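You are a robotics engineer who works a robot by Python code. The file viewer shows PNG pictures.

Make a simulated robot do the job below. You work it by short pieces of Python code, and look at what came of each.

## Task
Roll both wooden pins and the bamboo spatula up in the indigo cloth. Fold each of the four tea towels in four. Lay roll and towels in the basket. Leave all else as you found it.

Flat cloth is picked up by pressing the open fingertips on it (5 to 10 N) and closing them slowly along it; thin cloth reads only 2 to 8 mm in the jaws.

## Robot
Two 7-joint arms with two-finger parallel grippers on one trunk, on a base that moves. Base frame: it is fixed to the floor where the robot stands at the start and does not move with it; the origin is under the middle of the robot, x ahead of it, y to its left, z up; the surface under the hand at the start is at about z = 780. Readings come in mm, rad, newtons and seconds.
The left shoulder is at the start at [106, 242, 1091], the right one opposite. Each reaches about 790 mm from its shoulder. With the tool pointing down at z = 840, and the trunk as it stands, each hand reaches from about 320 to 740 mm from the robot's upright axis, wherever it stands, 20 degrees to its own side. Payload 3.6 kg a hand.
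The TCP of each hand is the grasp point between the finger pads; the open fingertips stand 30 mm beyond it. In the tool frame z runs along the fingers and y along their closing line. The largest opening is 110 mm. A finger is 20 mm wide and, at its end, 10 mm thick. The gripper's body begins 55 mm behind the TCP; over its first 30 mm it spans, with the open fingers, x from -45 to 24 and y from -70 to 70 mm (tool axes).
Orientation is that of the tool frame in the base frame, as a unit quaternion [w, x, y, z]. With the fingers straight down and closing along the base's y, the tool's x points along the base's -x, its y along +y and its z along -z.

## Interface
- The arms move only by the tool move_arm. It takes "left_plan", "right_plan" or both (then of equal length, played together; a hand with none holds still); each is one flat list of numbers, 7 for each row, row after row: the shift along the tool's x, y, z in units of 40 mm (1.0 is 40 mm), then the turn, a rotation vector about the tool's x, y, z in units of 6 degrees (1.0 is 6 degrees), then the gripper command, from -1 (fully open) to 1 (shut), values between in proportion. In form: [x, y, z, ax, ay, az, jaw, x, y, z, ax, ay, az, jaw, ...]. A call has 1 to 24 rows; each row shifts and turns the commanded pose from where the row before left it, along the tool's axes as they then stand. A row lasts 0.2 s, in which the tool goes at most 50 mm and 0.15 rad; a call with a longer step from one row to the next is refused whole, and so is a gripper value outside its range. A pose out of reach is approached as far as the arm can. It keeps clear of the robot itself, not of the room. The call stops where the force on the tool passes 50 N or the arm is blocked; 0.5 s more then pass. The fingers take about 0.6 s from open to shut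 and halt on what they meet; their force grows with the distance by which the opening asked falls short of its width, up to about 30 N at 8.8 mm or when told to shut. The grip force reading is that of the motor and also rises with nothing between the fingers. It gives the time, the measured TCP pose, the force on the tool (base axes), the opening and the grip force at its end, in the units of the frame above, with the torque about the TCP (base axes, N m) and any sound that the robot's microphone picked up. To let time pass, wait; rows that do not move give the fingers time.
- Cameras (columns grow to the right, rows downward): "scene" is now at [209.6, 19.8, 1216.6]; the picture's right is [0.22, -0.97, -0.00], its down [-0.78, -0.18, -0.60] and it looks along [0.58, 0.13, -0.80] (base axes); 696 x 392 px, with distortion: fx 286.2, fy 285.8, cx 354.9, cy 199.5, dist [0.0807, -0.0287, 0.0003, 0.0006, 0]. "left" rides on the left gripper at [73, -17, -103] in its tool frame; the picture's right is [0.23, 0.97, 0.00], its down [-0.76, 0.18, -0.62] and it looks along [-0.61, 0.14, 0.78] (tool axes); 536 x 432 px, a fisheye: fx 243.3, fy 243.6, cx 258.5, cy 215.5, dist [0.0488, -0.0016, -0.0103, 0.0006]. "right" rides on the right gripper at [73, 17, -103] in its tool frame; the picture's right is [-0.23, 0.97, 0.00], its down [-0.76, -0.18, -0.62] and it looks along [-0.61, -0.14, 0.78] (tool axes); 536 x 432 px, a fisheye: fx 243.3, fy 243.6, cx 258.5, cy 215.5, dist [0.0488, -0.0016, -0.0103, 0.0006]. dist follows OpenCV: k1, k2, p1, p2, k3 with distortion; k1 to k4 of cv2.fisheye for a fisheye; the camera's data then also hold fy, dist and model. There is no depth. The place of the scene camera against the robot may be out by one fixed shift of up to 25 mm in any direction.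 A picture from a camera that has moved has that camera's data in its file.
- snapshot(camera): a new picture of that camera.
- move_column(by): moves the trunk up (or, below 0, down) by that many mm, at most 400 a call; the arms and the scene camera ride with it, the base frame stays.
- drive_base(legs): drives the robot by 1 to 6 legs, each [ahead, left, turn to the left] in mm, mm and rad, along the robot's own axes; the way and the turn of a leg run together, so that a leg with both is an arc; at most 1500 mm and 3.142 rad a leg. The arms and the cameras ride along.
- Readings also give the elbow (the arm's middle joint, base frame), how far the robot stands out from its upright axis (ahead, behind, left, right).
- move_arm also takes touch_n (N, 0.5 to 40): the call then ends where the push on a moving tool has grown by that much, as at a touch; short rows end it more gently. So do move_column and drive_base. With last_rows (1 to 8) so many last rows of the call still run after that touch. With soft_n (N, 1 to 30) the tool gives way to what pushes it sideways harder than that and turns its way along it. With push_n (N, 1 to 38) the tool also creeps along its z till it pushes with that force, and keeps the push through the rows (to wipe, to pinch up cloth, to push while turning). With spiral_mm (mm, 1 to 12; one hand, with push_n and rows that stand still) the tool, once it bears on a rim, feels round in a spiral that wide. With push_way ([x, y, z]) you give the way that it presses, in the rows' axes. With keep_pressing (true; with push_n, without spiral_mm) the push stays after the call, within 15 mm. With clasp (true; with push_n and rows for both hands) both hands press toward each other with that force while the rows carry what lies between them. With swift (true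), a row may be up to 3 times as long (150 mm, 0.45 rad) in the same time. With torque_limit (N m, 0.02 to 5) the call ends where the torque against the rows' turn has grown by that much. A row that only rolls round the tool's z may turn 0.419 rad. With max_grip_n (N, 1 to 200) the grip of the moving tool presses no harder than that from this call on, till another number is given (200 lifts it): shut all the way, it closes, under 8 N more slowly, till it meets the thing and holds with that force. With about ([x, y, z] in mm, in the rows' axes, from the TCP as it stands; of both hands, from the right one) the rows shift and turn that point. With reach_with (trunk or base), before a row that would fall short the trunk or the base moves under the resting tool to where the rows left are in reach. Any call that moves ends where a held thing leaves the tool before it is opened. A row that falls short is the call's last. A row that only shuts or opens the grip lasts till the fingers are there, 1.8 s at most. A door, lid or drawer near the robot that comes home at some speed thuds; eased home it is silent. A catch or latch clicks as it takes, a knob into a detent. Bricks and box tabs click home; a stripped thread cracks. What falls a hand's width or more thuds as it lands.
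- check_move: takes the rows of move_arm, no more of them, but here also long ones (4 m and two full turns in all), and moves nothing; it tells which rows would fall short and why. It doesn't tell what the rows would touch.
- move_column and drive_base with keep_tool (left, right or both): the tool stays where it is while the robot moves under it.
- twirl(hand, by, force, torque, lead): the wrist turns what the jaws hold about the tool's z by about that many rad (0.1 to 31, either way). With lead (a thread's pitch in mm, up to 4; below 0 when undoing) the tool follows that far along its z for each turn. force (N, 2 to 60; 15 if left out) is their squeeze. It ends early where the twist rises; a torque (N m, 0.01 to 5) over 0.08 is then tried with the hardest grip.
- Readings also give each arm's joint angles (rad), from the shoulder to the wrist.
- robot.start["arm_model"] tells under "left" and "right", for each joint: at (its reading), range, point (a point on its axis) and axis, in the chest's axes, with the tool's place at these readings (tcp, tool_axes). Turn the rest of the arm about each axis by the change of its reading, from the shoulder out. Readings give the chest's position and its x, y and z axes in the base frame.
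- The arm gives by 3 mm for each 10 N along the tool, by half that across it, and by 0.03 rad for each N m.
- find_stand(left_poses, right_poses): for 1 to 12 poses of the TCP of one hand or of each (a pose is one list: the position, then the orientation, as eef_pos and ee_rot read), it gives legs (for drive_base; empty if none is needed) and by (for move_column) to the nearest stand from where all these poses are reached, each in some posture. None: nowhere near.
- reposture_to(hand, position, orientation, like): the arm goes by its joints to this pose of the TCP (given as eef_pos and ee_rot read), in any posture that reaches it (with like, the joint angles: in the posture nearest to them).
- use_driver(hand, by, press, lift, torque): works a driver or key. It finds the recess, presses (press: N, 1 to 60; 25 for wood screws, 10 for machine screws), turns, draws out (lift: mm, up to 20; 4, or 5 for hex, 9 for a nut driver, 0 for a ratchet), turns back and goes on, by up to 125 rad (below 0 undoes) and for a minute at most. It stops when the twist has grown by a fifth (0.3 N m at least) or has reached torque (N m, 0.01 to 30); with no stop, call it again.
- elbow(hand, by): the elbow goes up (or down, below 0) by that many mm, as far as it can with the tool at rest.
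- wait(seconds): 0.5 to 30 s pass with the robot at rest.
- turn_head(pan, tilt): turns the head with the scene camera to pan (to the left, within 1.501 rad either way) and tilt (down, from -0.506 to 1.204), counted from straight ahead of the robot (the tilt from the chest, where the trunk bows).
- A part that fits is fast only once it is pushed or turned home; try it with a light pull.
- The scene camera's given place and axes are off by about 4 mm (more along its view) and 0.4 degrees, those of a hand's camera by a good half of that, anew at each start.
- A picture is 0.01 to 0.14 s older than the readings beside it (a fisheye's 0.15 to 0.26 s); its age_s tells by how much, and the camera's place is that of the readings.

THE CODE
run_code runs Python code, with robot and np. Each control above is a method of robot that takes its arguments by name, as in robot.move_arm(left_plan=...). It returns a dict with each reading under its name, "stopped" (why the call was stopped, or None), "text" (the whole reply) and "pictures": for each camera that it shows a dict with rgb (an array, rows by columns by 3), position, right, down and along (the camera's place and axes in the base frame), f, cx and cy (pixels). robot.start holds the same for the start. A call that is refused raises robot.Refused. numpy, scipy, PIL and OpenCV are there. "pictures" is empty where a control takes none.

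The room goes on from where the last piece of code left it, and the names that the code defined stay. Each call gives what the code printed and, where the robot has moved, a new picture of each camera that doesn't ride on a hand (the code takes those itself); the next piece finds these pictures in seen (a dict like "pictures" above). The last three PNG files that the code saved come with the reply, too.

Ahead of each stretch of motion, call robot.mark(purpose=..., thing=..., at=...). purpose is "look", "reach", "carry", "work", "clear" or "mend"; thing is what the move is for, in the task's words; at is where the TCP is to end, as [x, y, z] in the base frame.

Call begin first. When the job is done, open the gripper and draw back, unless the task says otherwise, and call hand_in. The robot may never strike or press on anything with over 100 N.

Request:
begin()

```text
The code runs in /workdir/runs/start0.
time: 0.0
left_eef_pos: [556.1, 133.3, 1017.0]
left_ee_rot: [0.003, 0.001, 1.0, 0.0]
left_wrist_force: [0.0, 0.0, 0.0]
left_moment: [0.0, 0.0, 0.0]
left_grip_width: 110.0
left_grasp_force: 0.0
left_joint angles: [2.065, 0.494, -1.566, 1.518, 2.501, -2.105, 1.758]
left_elbow: [386.1, 364.0, 1163.0]
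right_eef_pos: [405.7, -251.9, 953.7]
right_ee_rot: [0.002, 0.0, 1.0, 0.003]
right_wrist_force: [0.0, 0.0, 0.0]
right_moment: [0.0, 0.0, 0.0]
right_grip_width: 110.0
right_grasp_force: 0.2
right_joint angles: [1.77, 1.094, -1.318, 2.286, -2.201, 2.161, -2.693]
right_elbow: [275.1, -505.8, 1091.2]
trunk travel left (down, up): [-209.0, 554.0]
robot x, y, heading: [-1.3, -0.2, -0.001]
stands out: [610.0, 270.0, 430.0, 570.0]
chest position: [87.3, -0.1, 1095.8]
chest axes: [[0.9704, 0.0, -0.2416], [0.0, 1.0, 0.0001], [0.2416, -0.0001, 0.9704]]
head pan, tilt: [0.225, 0.932]
at 0 s; pictures: scene
```

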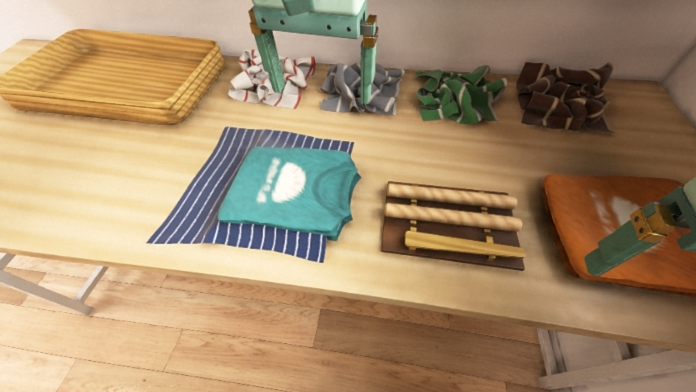

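```python
import cv2, json
from PIL import Image
print(robot.start.keys())
print(robot.start['text'] if 'text' in robot.start else '')
print(robot.start['arm_model'])
def save(p,name,s=2):
    im=Image.fromarray(p['rgb']); im=im.resize((im.width*s,im.height*s),Image.LANCZOS); im.save(name)
P={}
for c in ['scene','left','right']:
    r=robot.snapshot(camera=c)
    p=r['pictures'][c]; P[c]=p
    print({k:v for k,v in p.items() if k!='rgb'})
    save(p,c+'.png',2)
print(r.keys())
print([m for m in dir(robot) if not m.startswith('_')])
```

```text
dict_keys(['stopped', 'text', 'time', 'left_eef_pos', 'left_ee_rot', 'left_wrist_force', 'left_moment', 'left_grip_width', 'left_grasp_force', 'left_joint angles', 'left_elbow', 'right_eef_pos', 'right_ee_rot', 'right_wrist_force', 'right_moment', 'right_grip_width', 'right_grasp_force', 'right_joint angles', 'right_elbow', 'trunk travel left (down, up)', 'robot x, y, heading', 'stands out', 'chest position', 'chest axes', 'head pan, tilt', 'pictures', 'arm_model'])
time: 0.0
left_eef_pos: [556.1, 133.3, 1017.0]
left_ee_rot: [0.003, 0.001, 1.0, 0.0]
left_wrist_force: [0.0, 0.0, 0.0]
left_moment: [0.0, 0.0, 0.0]
left_grip_width: 110.0
left_grasp_force: 0.0
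left_joint angles: [2.065, 0.494, -1.566, 1.518, 2.501, -2.105, 1.758]
left_elbow: [386.1, 364.0, 1163.0]
right_eef_pos: [405.7, -251.9, 953.7]
right_ee_rot: [0.002, 0.0, 1.0, 0.003]
right_wrist_force: [0.0, 0.0, 0.0]
right_moment: [0.0, 0.0, 0.0]
right_grip_width: 110.0
right_grasp_force: 0.2
right_joint angles: [1.77, 1.094, -1.318, 2.286, -2.201, 2.161, -2.693]
right_elbow: [275.1, -505.8, 1091.2]
trunk travel left (down, up): [-209.0, 554.0]
robot x, y, heading: [-1.3, -0.2, -0.001]
stands out: [610.0, 270.0, 430.0, 570.0]
chest position: [87.3, -0.1, 1095.8]
chest axes: [[0.9704, 0.0, -0.2416], [0.0, 1.0, 0.0001], [0.2416, -0.0001, 0.9704]]
head pan, tilt: [0.225, 0.932]
{'left': {'at': [2.06507, 0.49445, -1.56591, 1.51844, 2.50088, -2.10504, 1.75702], 'range': [[-1.15192, 2.96706], [-0.40143, 2.56563], [-2.56563, 2.56563], [0.03491, 2.51327], [-2.86234, 2.86234], [-2.86234, 2.86234], [-3.00197, 3.00197]], 'point': [[19.2, 173.8, 0.1], [19.2, 241.8, 0.1], [91.8, 286.2, 39.2], [273.0, 364.2, 137.2], [336.9, 300.6, 172.2], [426.1, 133.3, 221.4], [439.7, 133.4, 168.1]], 'axis': [[0.0, -1.0, 0.0001], [-0.4749, 0.0001, 0.88], [-0.7746, -0.4746, -0.418], [0.4769, -0.0043, -0.8789], [-0.4552, 0.8542, -0.2512], [-0.9479, 0.1611, 0.2747], [-0.2469, -0.0007, 0.969]], 'slides': [False, False, False, False, False, False, False], 'tcp': [473.0, 133.5, 37.3], 'tool_axes': [[-0.969, 0.0014, -0.2469], [0.0012, 1.0, 0.001], [0.2469, 0.0007, -0.969]]}, 'right': {'at': [1.76941, 1.09397, -1.3179, 2.28621, -2.20051, 2.16019, -2.69304], 'range': [[-1.15192, 2.96706], [-0.40143, 2.56563], [-2.56563, 2.56563], [0.03491, 2.51327], [-2.86234, 2.86234], [-2.86234, 2.86234], [-3.00197, 3.00197]], 'point': [[19.2, -173.6, 0.2], [19.2, -241.6, 0.2], [61.3, -324.8, 8.7], [182.7, -505.9, 40.6], [235.8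, -432.3, 74.0], [295.4, -252.5, 123.7], [308.9, -252.2, 70.4]], 'axis': [[0.0, -1.0, 0.0001], [0.198, -0.0001, -0.9802], [0.4498, -0.8885, 0.0909], [-0.4096, -0.1147, 0.905], [0.304, 0.9182, 0.254], [-0.2411, 0.7831, -0.5733], [0.2463, 0.0051, -0.9692]], 'slides': [False, False, False, False, False, False, False], 'tcp': [342.1, -251.5, -60.4], 'tool_axes': [[-0.9692, 0.0008, -0.2463], [-0.0005, 1.0, 0.0051], [0.2463, 0.0051, -0.9692]]}}
{'position': array([ 209.6,   19.8, 1216.6]), 'right': array([ 2.230e-01, -9.748e-01, -2.000e-04]), 'down': array([-0.7834, -0.1791, -0.5952]), 'along': array([ 0.5802,  0.1329, -0.8036]), 'f': 286.2, 'cx': 354.9, 'cy': 199.5, 'fy': 285.8, 'dist': array([ 0.0807, -0.0287,  0.0003,  0.0006,  0.    ]), 'model': 'radial', 'age_s': 0.109}
{'position': array([ 482.7,  116.8, 1119. ]), 'right': array([-2.254e-01,  9.743e-01, -5.000e-04]), 'down': array([0.7589, 0.1758, 0.6271]), 'along': array([ 0.611,  0.141, -0.779]), 'f': 243.3, 'cx': 258.5, 'cy': 215.5, 'fy': 243.6, 'dist': array([ 0.0488, -0.0016, -0.0103,  0.0006]), 'model': 'fisheye', 'age_s': 0.213}
{'position': array([ 332.5, -235.2, 1056.5]), 'right': array([0.2283, 0.9736, 0.0057]), 'down': array([ 0.7588, -0.1816,  0.6256]), 'along': array([ 0.6101, -0.1385, -0.7801]), 'f': 243.3, 'cx': 258.5, 'cy': 215.5, 'fy': 243.6, 'dist': array([ 0.0488, -0.0016, -0.0103,  0.0006]), 'model': 'fisheye', 'age_s': 0.183}
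dict_keys(['stopped', 'text', 'taken', 'pictures'])
['Refused', 'start']
at 0 s; pictures: scene.png, left.png, right.png
```

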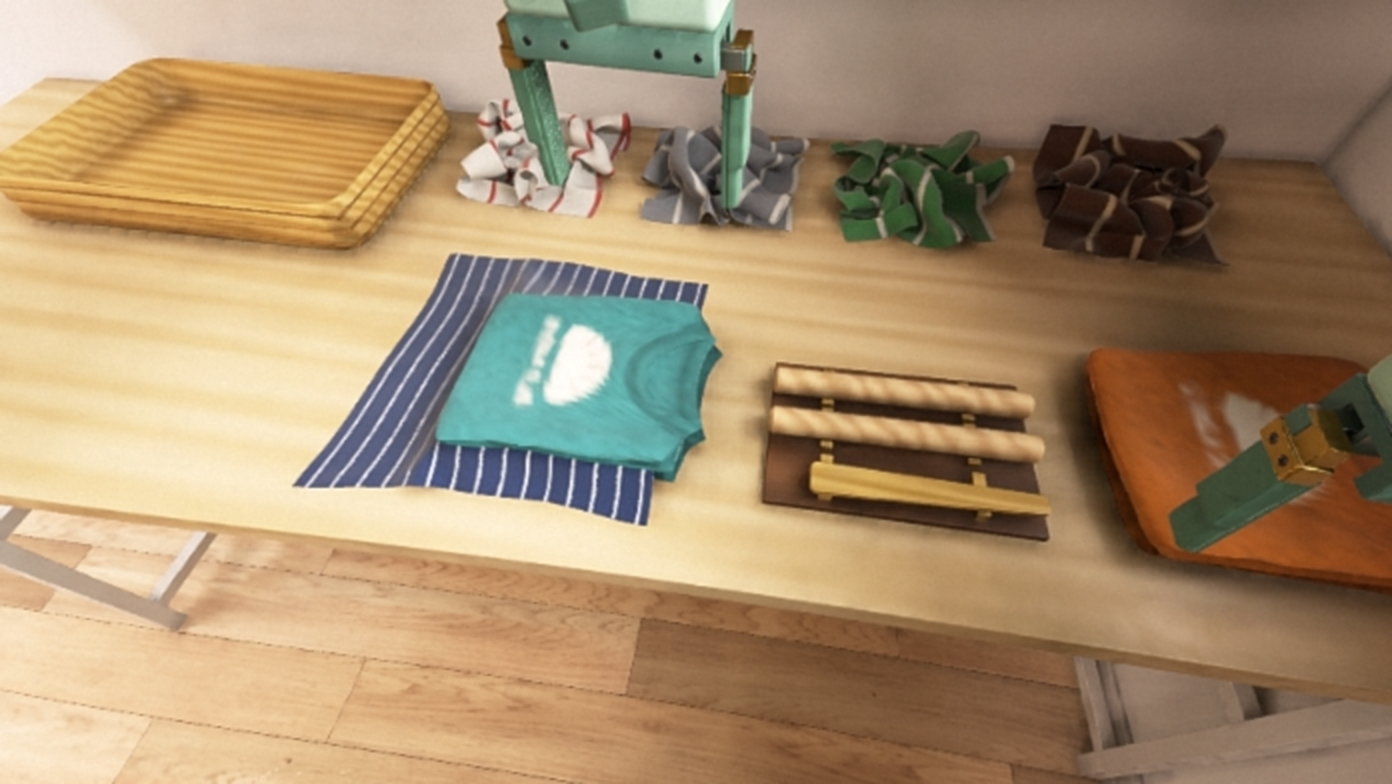

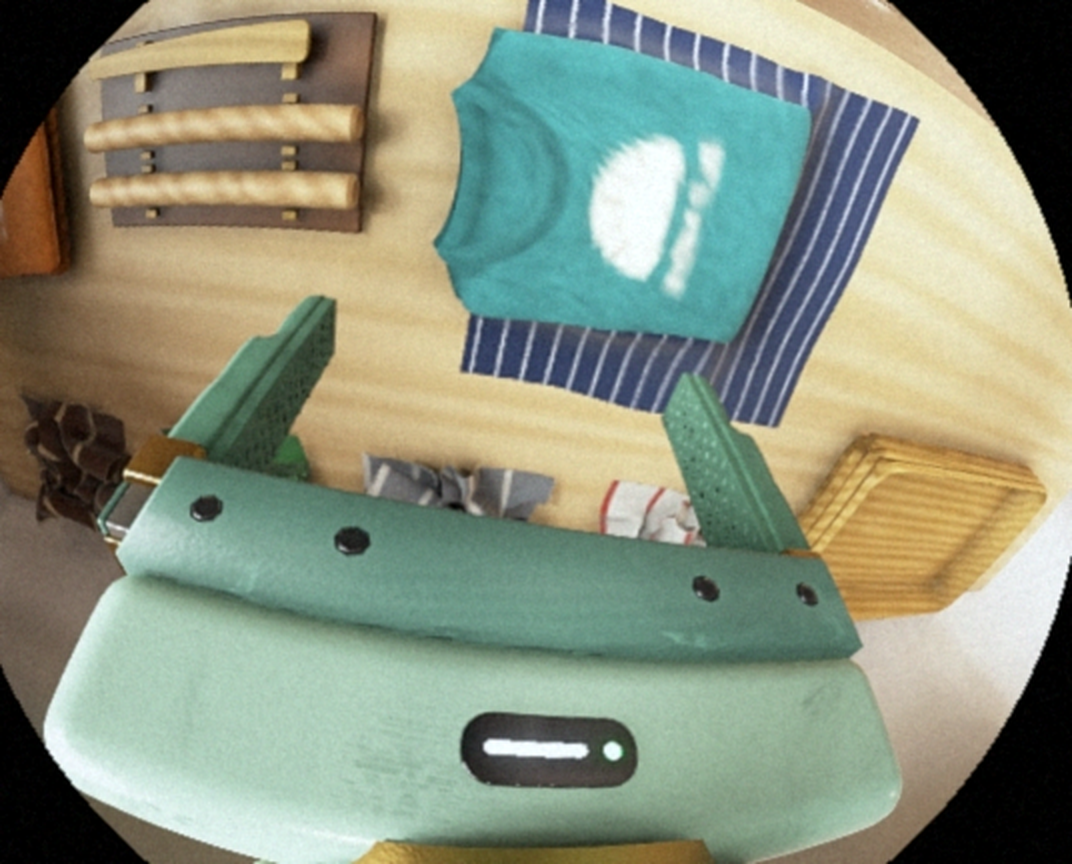

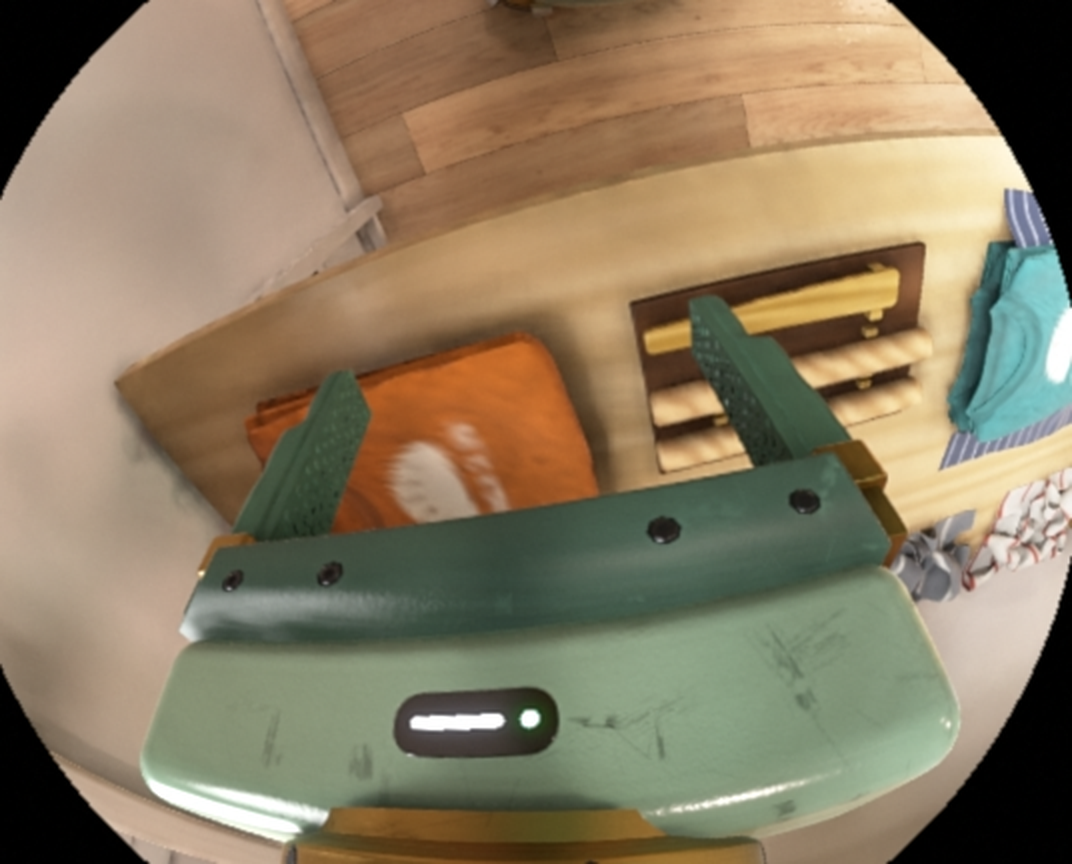

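```python
from scipy.spatial.transform import Rotation as Rot
def proj(p,X):
    X=np.asarray(X,float); sh=X.shape[:-1]; X=X.reshape(-1,3)
    d=X-p['position']; R=np.array([p['right'],p['down'],p['along']]); c=d@R.T
    k=p['dist']
    if p['model']=='fisheye':
        r=np.hypot(c[:,0],c[:,1])+1e-9; th=np.arctan2(r,c[:,2])
        td=th*(1+k[0]*th**2+k[1]*th**4+k[2]*th**6+k[3]*th**8)
        u=p['f']*td*c[:,0]/r+p['cx']; v=p['fy']*td*c[:,1]/r+p['cy']
        bad=th>1.35
    else:
        z=np.maximum(c[:,2],1e-6); x=c[:,0]/z; y=c[:,1]/z; r2=x*x+y*y
        rad=1+k[0]*r2+k[1]*r2**2+k[4]*r2**3
        xd=x*rad+2*k[2]*x*y+k[3]*(r2+2*x*x); yd=y*rad+k[2]*(r2+2*y*y)+2*k[3]*x*y
        u=p['f']*xd+p['cx']; v=p['fy']*yd+p['cy']; bad=(c[:,2]<=0)|(r2>2.6)
    u[bad]=-1e4; v[bad]=-1e4
    return np.stack([u,v],-1).reshape(sh+(2,))
def ray(p,u,v):
    K=np.array([[p['f'],0,p['cx']],[0,p['fy'],p['cy']],[0,0,1.]])
    pt=np.array([[[u,v]]],float)
    if p['model']=='fisheye': n=cv2.fisheye.undistortPoints(pt,K,np.array(p['dist'],float))
    else: n=cv2.undistortPointsIter(pt,K,np.array(p['dist'],float),None,None,(3,100,1e-9))
    x,y=n.ravel(); d=x*p['right']+y*p['down']+p['along']; return d/np.linalg.norm(d)
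def bp(p,u,v,z=780):
    d=ray(p,u,v); t=(z-p['position'][2])/d[2]; return p['position']+t*d
def tri(obs):
    A=np.zeros((3,3)); b=np.zeros(3); L=[]
    for p,u,v in obs:
        d=ray(p,u,v); M=np.eye(3)-np.outer(d,d); A+=M; b+=M@p['position']; L.append((M,p['position']))
    X=np.linalg.solve(A,b); return X,[float(np.linalg.norm(M@(X-o))) for M,o in L]
def ortho(p,xr,yr,z=780,s=1.5,name=None,grid=50,pts=None,gain=1.0):
    xs=np.arange(xr[1],xr[0],-1/s); ys=np.arange(yr[1],yr[0],-1/s)
    Y,X=np.meshgrid(ys,xs); uv=proj(p,np.stack([X,Y,np.full_like(X,z)],-1)).astype(np.float32)
    im=cv2.remap(p['rgb'],uv[...,0],uv[...,1],cv2.INTER_CUBIC)
    if gain!=1: im=(255*(im/255.)**(1/gain)).astype(np.uint8)
    im=np.ascontiguousarray(im)
    if grid:
        ov=im.copy()
        for x in range(int(np.ceil(xr[0]/grid))*grid,int(xr[1])+1,grid):
            r=int(round((xr[1]-x)*s)); cv2.line(ov,(0,r),(im.shape[1],r),(0,255,255),1)
        for y in range(int(np.ceil(yr[0]/grid))*grid,int(yr[1])+1,grid):
            c=int(round((yr[1]-y)*s)); cv2.line(ov,(c,0),(c,im.shape[0]),(0,255,255),1)
        im=cv2.addWeighted(ov,0.3,im,0.7,0)
        for x in range(int(np.ceil(xr[0]/grid))*grid,int(xr[1])+1,grid):
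            r=int(round((xr[1]-x)*s)); cv2.putText(im,str(x),(2,r-2),0,0.4,(255,0,0),1)
        for y in range(int(np.ceil(yr[0]/grid))*grid,int(yr[1])+1,grid):
            c=int(round((yr[1]-y)*s)); cv2.putText(im,str(y),(c+2,12),0,0.4,(255,0,0),1)
    if pts is not None:
        for q in pts: cv2.circle(im,(int(round((yr[1]-q[1])*s)),int(round((xr[1]-q[0])*s))),4,(255,0,255),1)
    if name: Image.fromarray(im).save(name)
    return im
def crop(p,box,name,s=4,gain=1.0):
    a=p['rgb']
    if gain!=1: a=(255*(a/255.)**(1/gain)).astype(np.uint8)
    im=Image.fromarray(a).crop(box); im=im.resize((im.width*s,im.height*s),Image.BICUBIC); im.save(name)
P0=dict(P)
ortho(P['scene'],(200,950),(-650,1000),s=1.0,name='o1.png')
ortho(P['left'],(200,950),(-450,800),s=1.2,name='o2.png')
ortho(P['right'],(200,750),(-750,400),s=1.2,name='o3.png')
```

```text
at 0 s; pictures: o1.png, o2.png, o3.png
```

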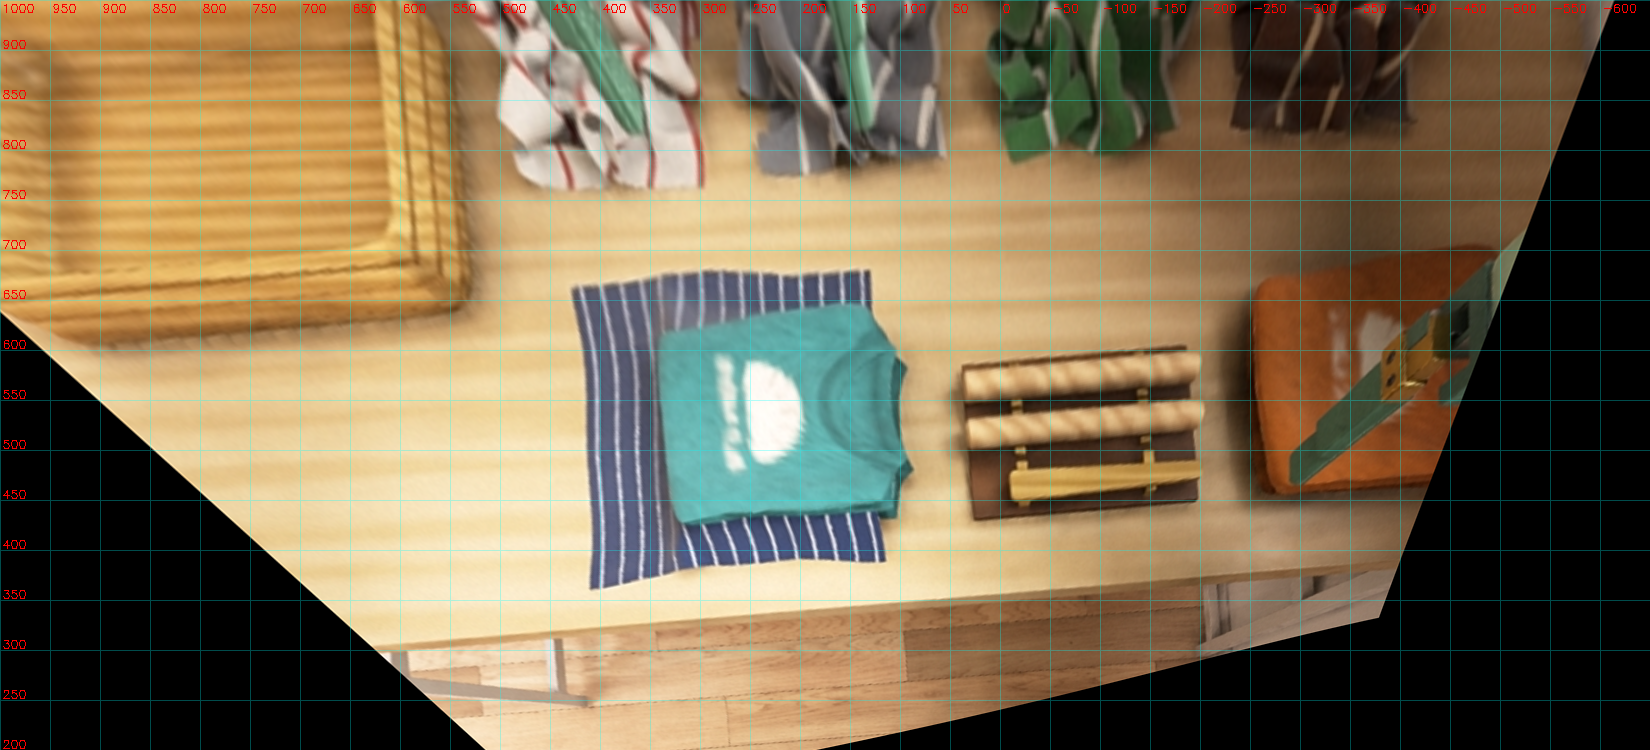

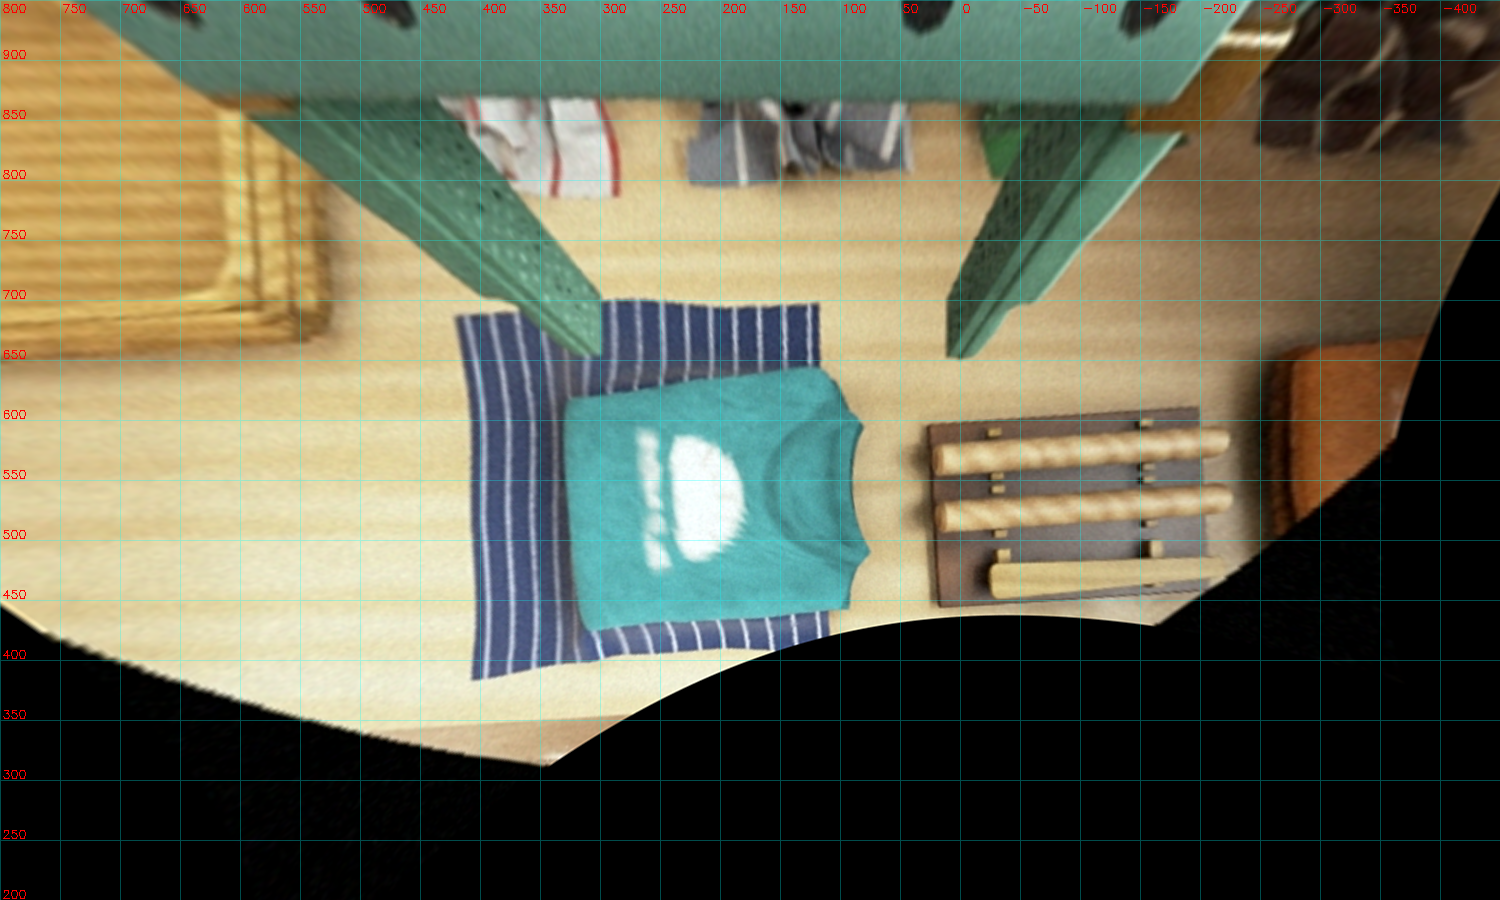

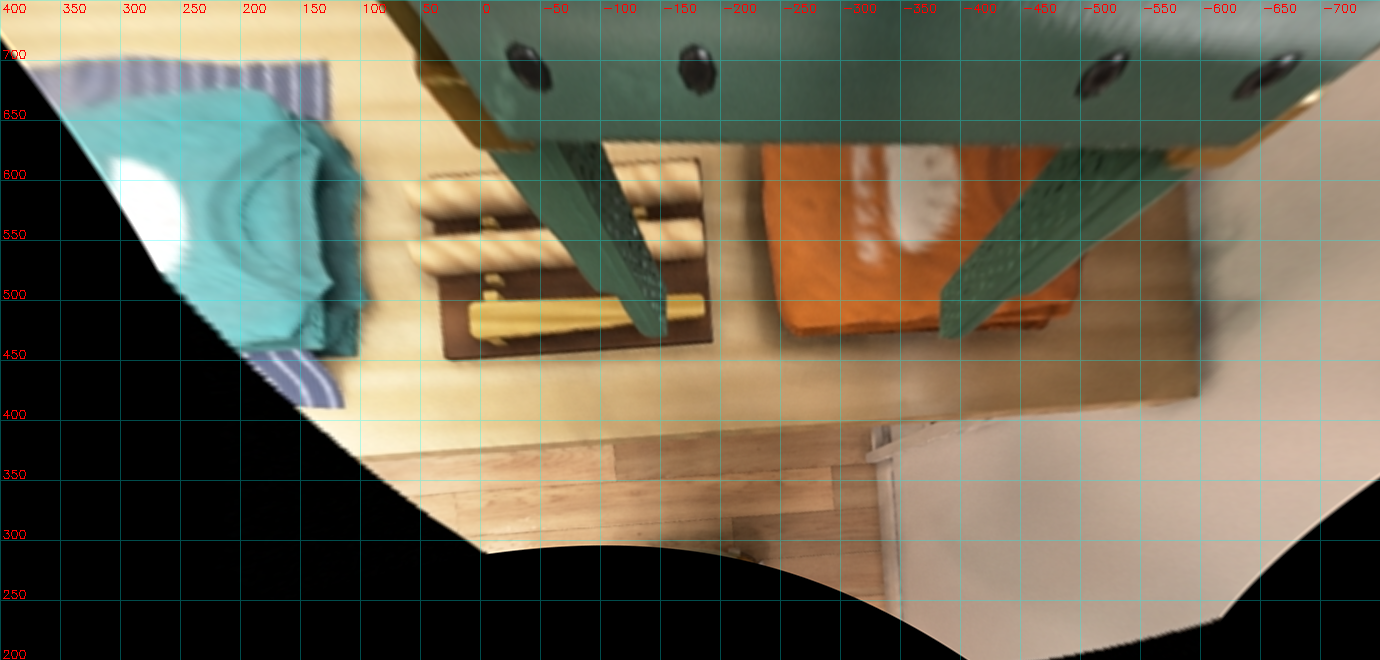

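```python
def cropg(p,box,name,s=4,gain=1.0,step=20):
    a=p['rgb']
    if gain!=1: a=(255*(a/255.)**(1/gain)).astype(np.uint8)
    x0,y0,x1,y1=box
    im=cv2.resize(np.ascontiguousarray(a[y0:y1,x0:x1]),None,fx=s,fy=s,interpolation=cv2.INTER_CUBIC)
    for u in range((x0//step+1)*step,x1,step):
        c=int((u-x0+0.5)*s); cv2.line(im,(c,0),(c,8),(255,0,0),1); cv2.putText(im,str(u),(c+2,18),0,0.4,(255,0,0),1)
    for v in range((y0//step+1)*step,y1,step):
        r=int((v-y0+0.5)*s); cv2.line(im,(0,r),(8,r),(255,0,0),1); cv2.putText(im,str(v),(10,r+4),0,0.4,(255,0,0),1)
    Image.fromarray(im).save(name)
cropg(P['scene'],(130,110,550,290),'a.png',4)
cropg(P['left'],(30,0,480,230),'b.png',4)
cropg(P['right'],(290,70,536,260),'c.png',5)
```

```text
at 0 s; pictures: a.png, b.png, c.png
```

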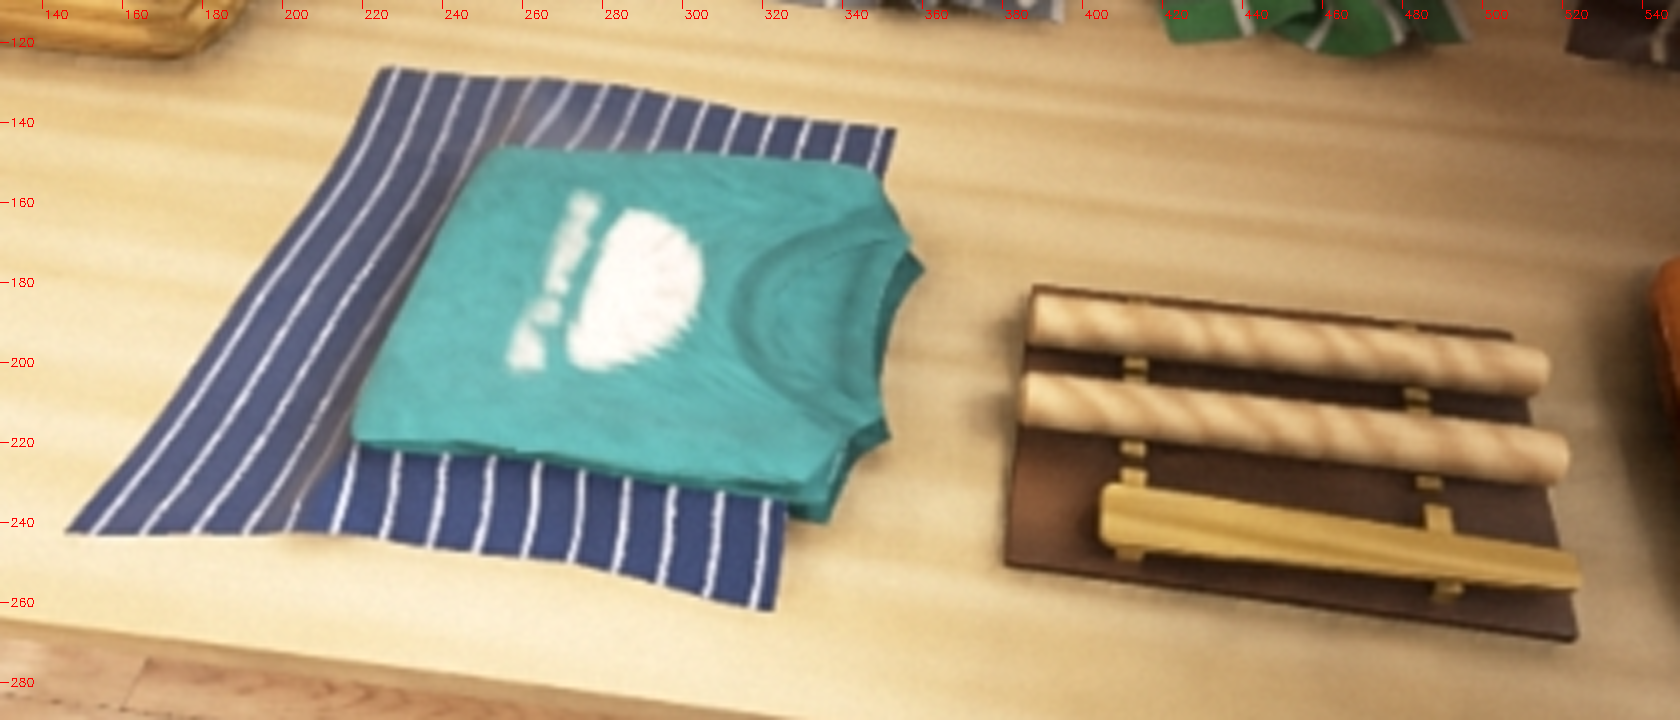

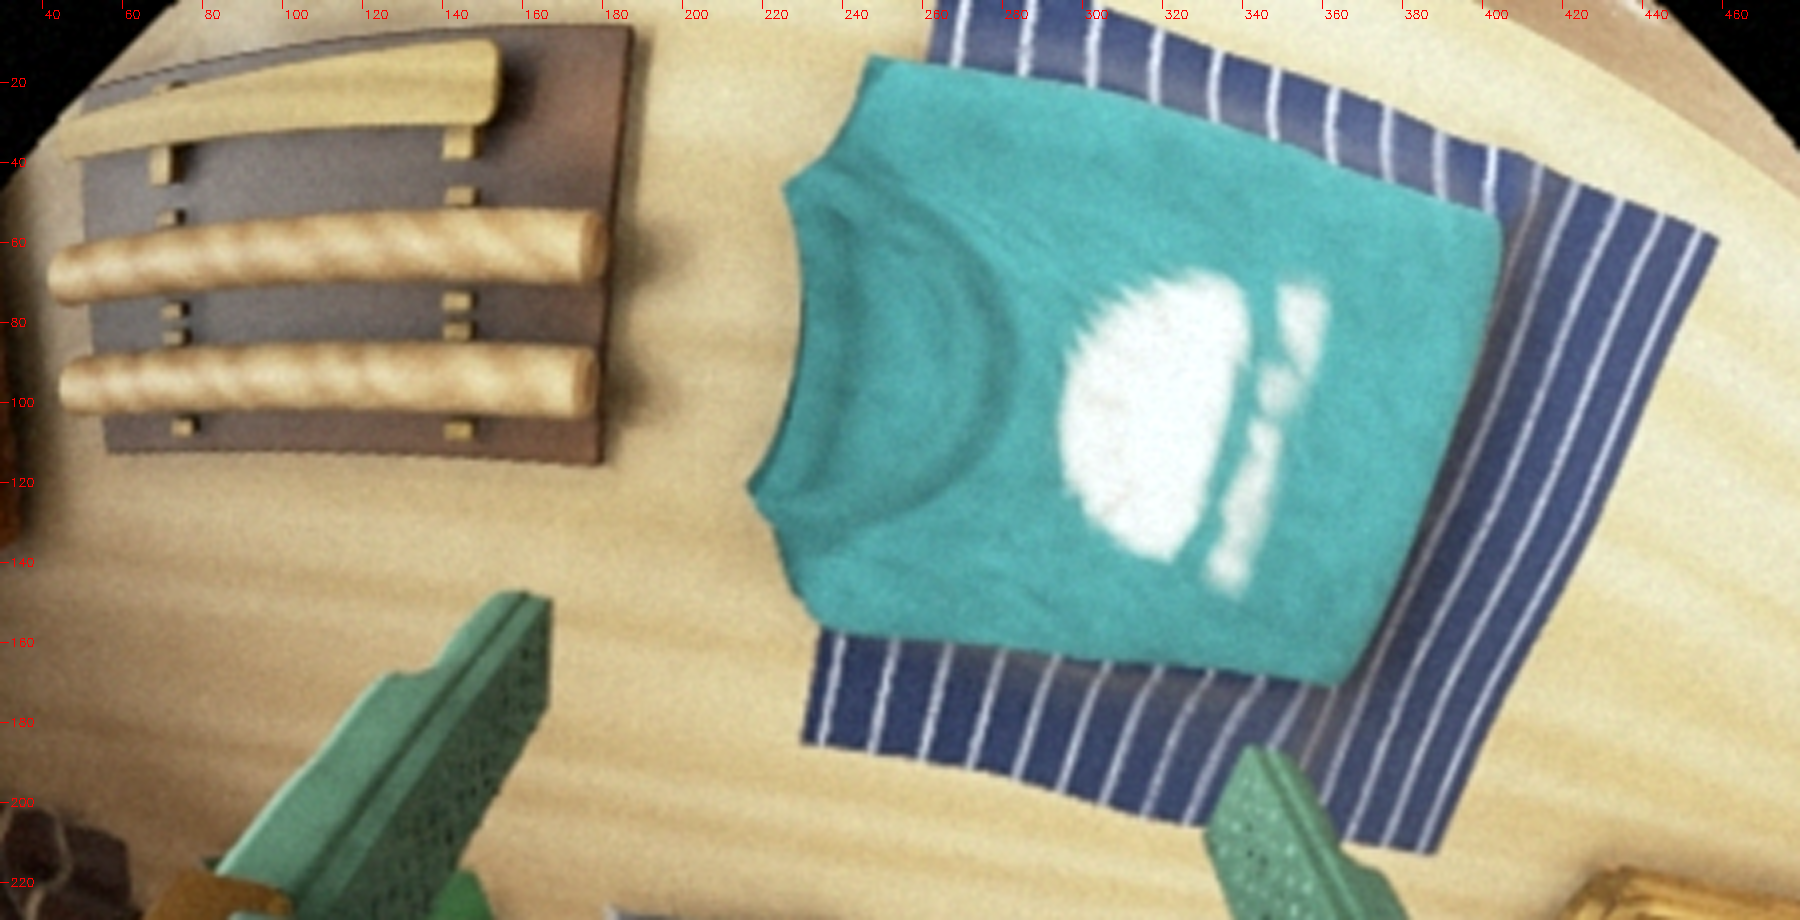

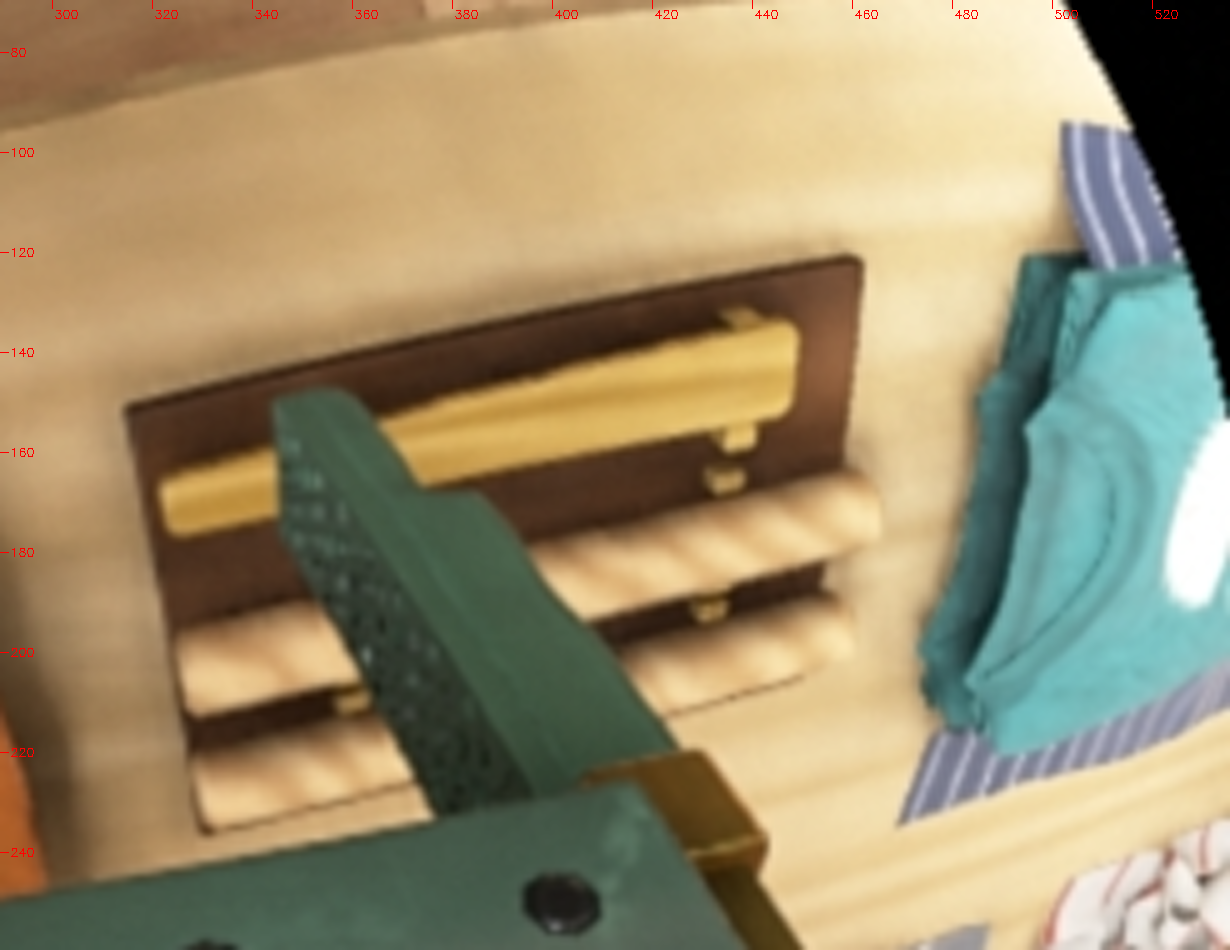

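```python
from scipy.optimize import least_squares
obs={
'c_nl':{'scene':(145.75,242.25),'left':(459.5,59.25)},
'c_fl':{'scene':(224.5,126.5),'left':(388.75,213)},
'c_fr':{'scene':(353.5,141.75),'left':(229.75,185.5),'right':(469.3,234.7)},
'c_nr':{'scene':(323,262),'right':(501.7,94.1)},
'r_nl':{'scene':(380.75,250.25),'left':(187,6.25),'right':(461.7,121.5)},
'r_nr':{'scene':(523.75,268.25),'right':(314.5,151.7)},
'r_fl':{'scene':(387.5,181),'left':(179.5,115.25)},
'r_fr':{'scene':(507.5,192.5),'left':(56,112.25),'right':(330.1,236.3)},
't_f':{'scene':(357.5,169.5),'left':(216,121),'right':(483.5,207.1)},
't_n':{'scene':(350,214.5),'left':(225.25,46.75),'right':(494.7,155.1)},
'l_f':{'scene':(360.75,176.75),'right':(473.3,199.5)},
'l_n':{'scene':(352,219.25),'right':(484.9,149.5)},
}
names=list(obs)
def adj(p,t,w):
    q=dict(p); R=Rot.from_rotvec(w).as_matrix(); q['position']=p['position']+t
    for k in ['right','down','along']: q[k]=R@p[k]
    return q
def cams(x):
    return {c:adj(P0[c],x[6*i:6*i+3],x[6*i+3:6*i+6]) for i,c in enumerate(['scene','left','right'])}
def res(x):
    C=cams(x); r=[]
    for j,n in enumerate(names):
        X=x[18+3*j:21+3*j]
        for c,uv in obs[n].items(): r+=list((proj(C[c],X)-uv)/0.6)
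    r+=list(x[0:3]/15)+list(x[3:6]/0.006)+list(x[6:9]/3)+list(x[9:12]/0.006)+list(x[12:15]/3)+list(x[15:18]/0.006)
    return np.array(r)
x0=np.concatenate([np.zeros(18)]+[bp(P0['scene'],*obs[n]['scene']) for n in names])
s=least_squares(res,x0); print(np.round(s.x[:18].reshape(3,6),4)); print(np.round(s.fun,1))
for j,n in enumerate(names): print(n,np.round(s.x[18+3*j:21+3*j],1))
C0=cams(s.x)
cropg(P['scene'],(290,130,390,275),'a.png',8,gain=1.3)
cropg(P['right'],(455,80,536,245),'c.png',7,gain=1.3)
cropg(P['right'],(100,150,320,280),'b.png',6,gain=1.5)
```

```text
[[ 2.19598e+01 -8.71030e+00 -3.04230e+00  8.80000e-03  2.20000e-03
  -8.80000e-03]
 [ 6.17100e-01  5.00100e-01 -1.30800e+00 -2.50000e-03  2.50000e-03
   3.20000e-03]
 [-1.49560e+00 -1.51700e-01  1.42970e+00 -4.40000e-03 -6.10000e-03
   6.90000e-03]]
[-0.2 -0.1 -0.3 -0.1  0.   0.   0.   0.  -0.1 -0.5  0.6 -1.1 -0.6  1.2
 -0.1  0.8  0.1  0.7 -0.2 -0.3 -0.2 -0.  -0.1 -0.2 -0.1  0.5  0.1  0.4
 -0.3  0.2 -0.2  0.1 -0.4  0.4 -0.1 -0.1 -0.1  0.6  1.1  0.6 -0.2  1.3
  1.2 -1.5  0.4 -2.   0.3 -0.4 -0.5 -1.3 -0.2  0.7  0.1  0.6  0.1 -0.3
 -0.  -0.3  1.5 -0.6 -0.2  1.5  0.4 -1.5  0.2  0.2 -0.4 -0.4  0.4  0.5
 -0.5 -0.1  0.5 -0.7 -1.   1.2]
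c_nl [384.  400.1 785.2]
c_fl [680.  415.3 785.2]
c_fr [688.6 118.7 790.3]
c_nr [407.3 105.9 785.7]
r_nl [445.8  19.5 790. ]
r_nr [ 461.6 -195.4  792. ]
r_fl [590.6  30.4 792.9]
r_fr [ 604.6 -183.8  795.8]
t_f [581.2  85.4 822.4]
t_n [489.8  79.5 814.1]
l_f [586.3  81.6 797.1]
l_n [491.6  77.2 794.4]
at 0 s; pictures: a.png, c.png, b.png
```

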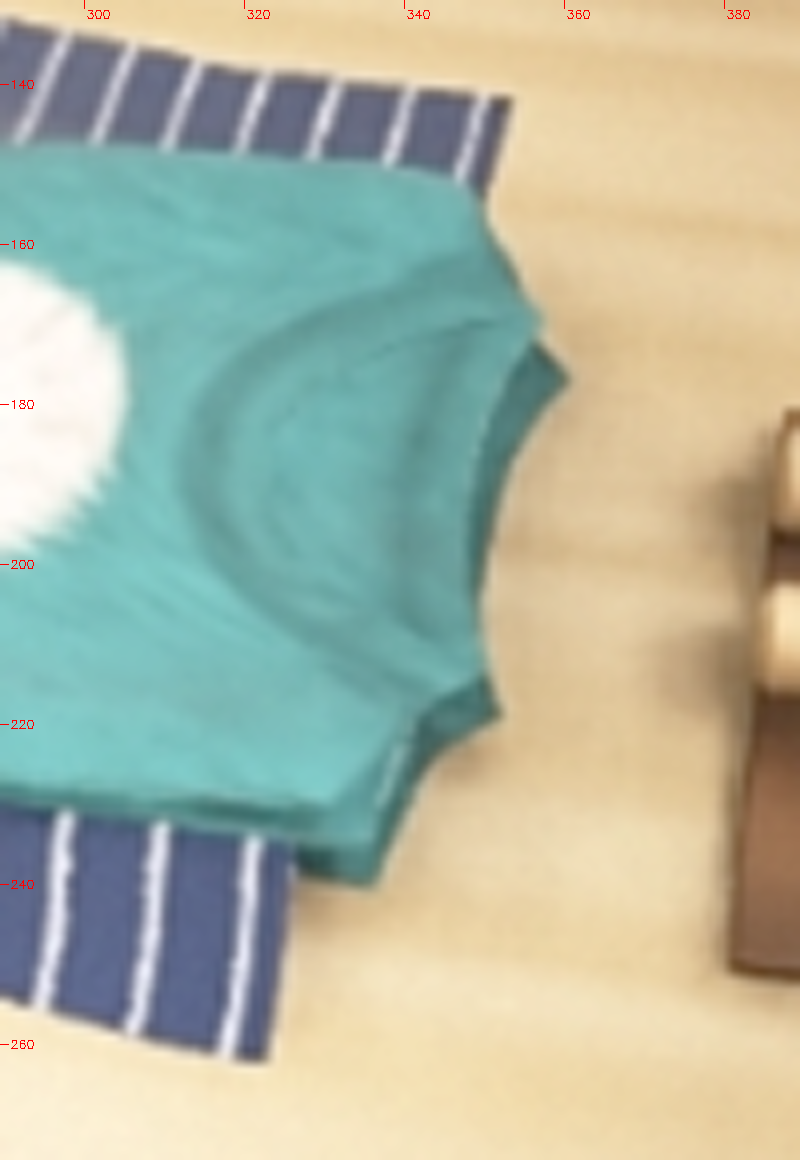

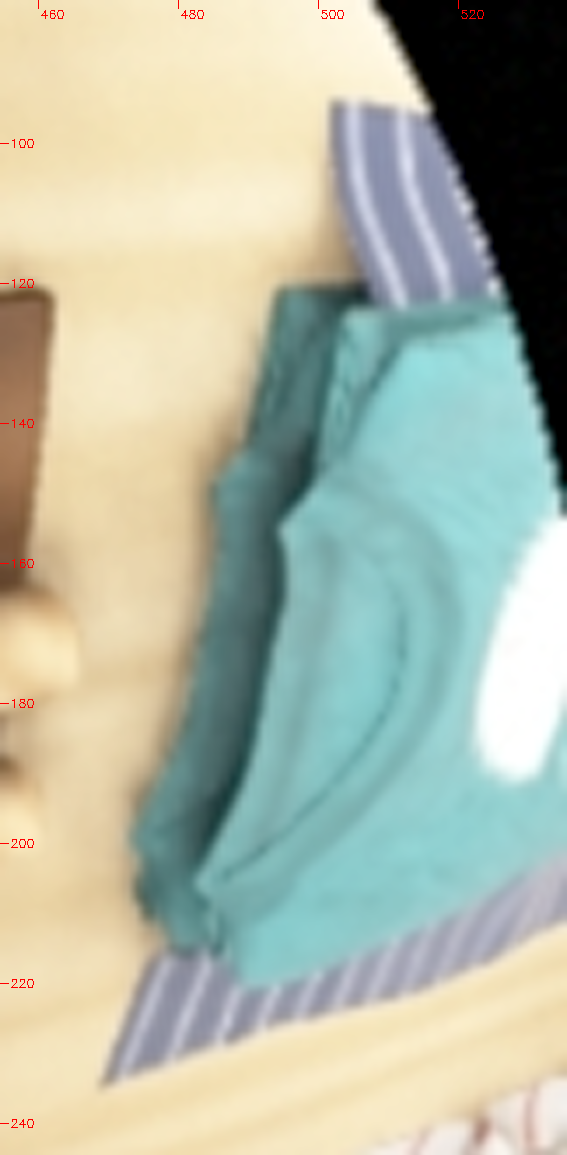

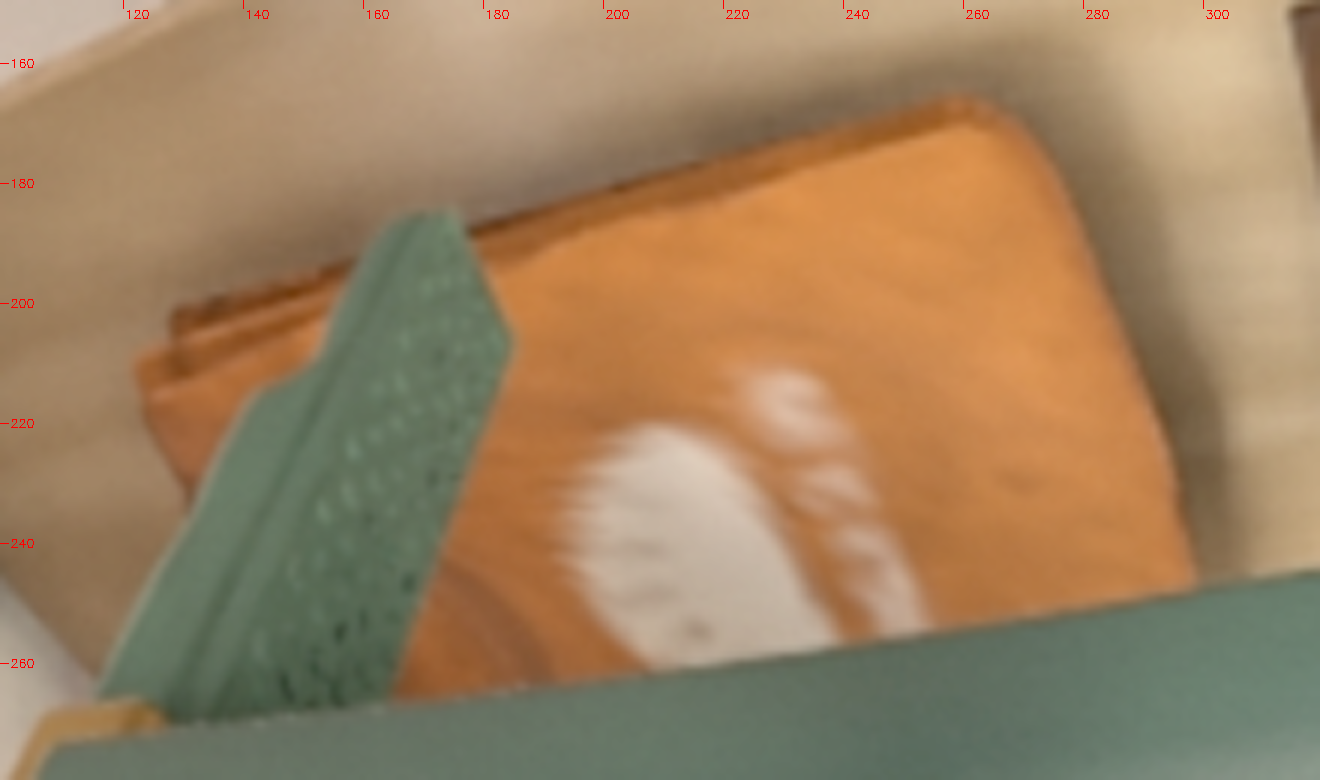

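```python
import time
SH=np.array([21.5,-8.0,-4.0])
robot.mark(purpose='look',thing='basket and free table',at=[556,133,1017])
t=time.time()
r=robot.turn_head(pan=0.85,tilt=0.72); print(r['text']); print(time.time()-t)
p=robot.snapshot(camera='scene')['pictures']['scene']; Pl=p
print({k:v for k,v in p.items() if k!='rgb'})
save(p,'a.png',2)
ortho(adj(p,SH,np.zeros(3)),(200,1100),(0,1400),z=782,s=1.1,name='o1.png')
```

```text
time: 1.4
left_eef_pos: [555.8, 133.0, 1017.4]
left_ee_rot: [0.002, 0.001, 1.0, 0.001]
left_wrist_force: [0.0, 0.0, -0.2]
left_moment: [0.01, 0.0, -0.01]
left_grip_width: 110.0
left_grasp_force: 0.0
left_joint angles: [2.066, 0.494, -1.567, 1.518, 2.503, -2.105, 1.758]
left_elbow: [386.1, 364.0, 1163.0]
right_eef_pos: [405.8, -251.7, 953.5]
right_ee_rot: [0.002, 0.0, 1.0, 0.003]
right_wrist_force: [0.1, -0.1, -0.1]
right_moment: [0.0, 0.01, 0.01]
right_grip_width: 110.0
right_grasp_force: 0.0
right_joint angles: [1.77, 1.093, -1.318, 2.286, -2.201, 2.159, -2.693]
right_elbow: [275.1, -505.8, 1091.2]
trunk travel left (down, up): [-209.0, 554.0]
robot x, y, heading: [-1.3, -0.2, -0.001]
stands out: [610.0, 270.0, 430.0, 570.0]
chest position: [87.2, -0.1, 1095.8]
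chest axes: [[0.9704, 0.0, -0.2416], [0.0, 1.0, 0.0001], [0.2416, -0.0001, 0.9704]]
head pan, tilt: [0.85, 0.721]
1.2284984588623047
{'position': array([ 191. ,   77.9, 1237.3]), 'right': array([ 7.514e-01, -6.598e-01, -5.000e-04]), 'down': array([-0.4356, -0.4955, -0.7515]), 'along': array([ 0.4956,  0.5649, -0.6598]), 'f': 286.2, 'cx': 354.9, 'cy': 199.5, 'fy': 285.8, 'dist': array([ 0.0807, -0.0287,  0.0003,  0.0006,  0.    ]), 'model': 'radial', 'age_s': 0.134}
at 1 s; pictures: scene, a.png, o1.png
```

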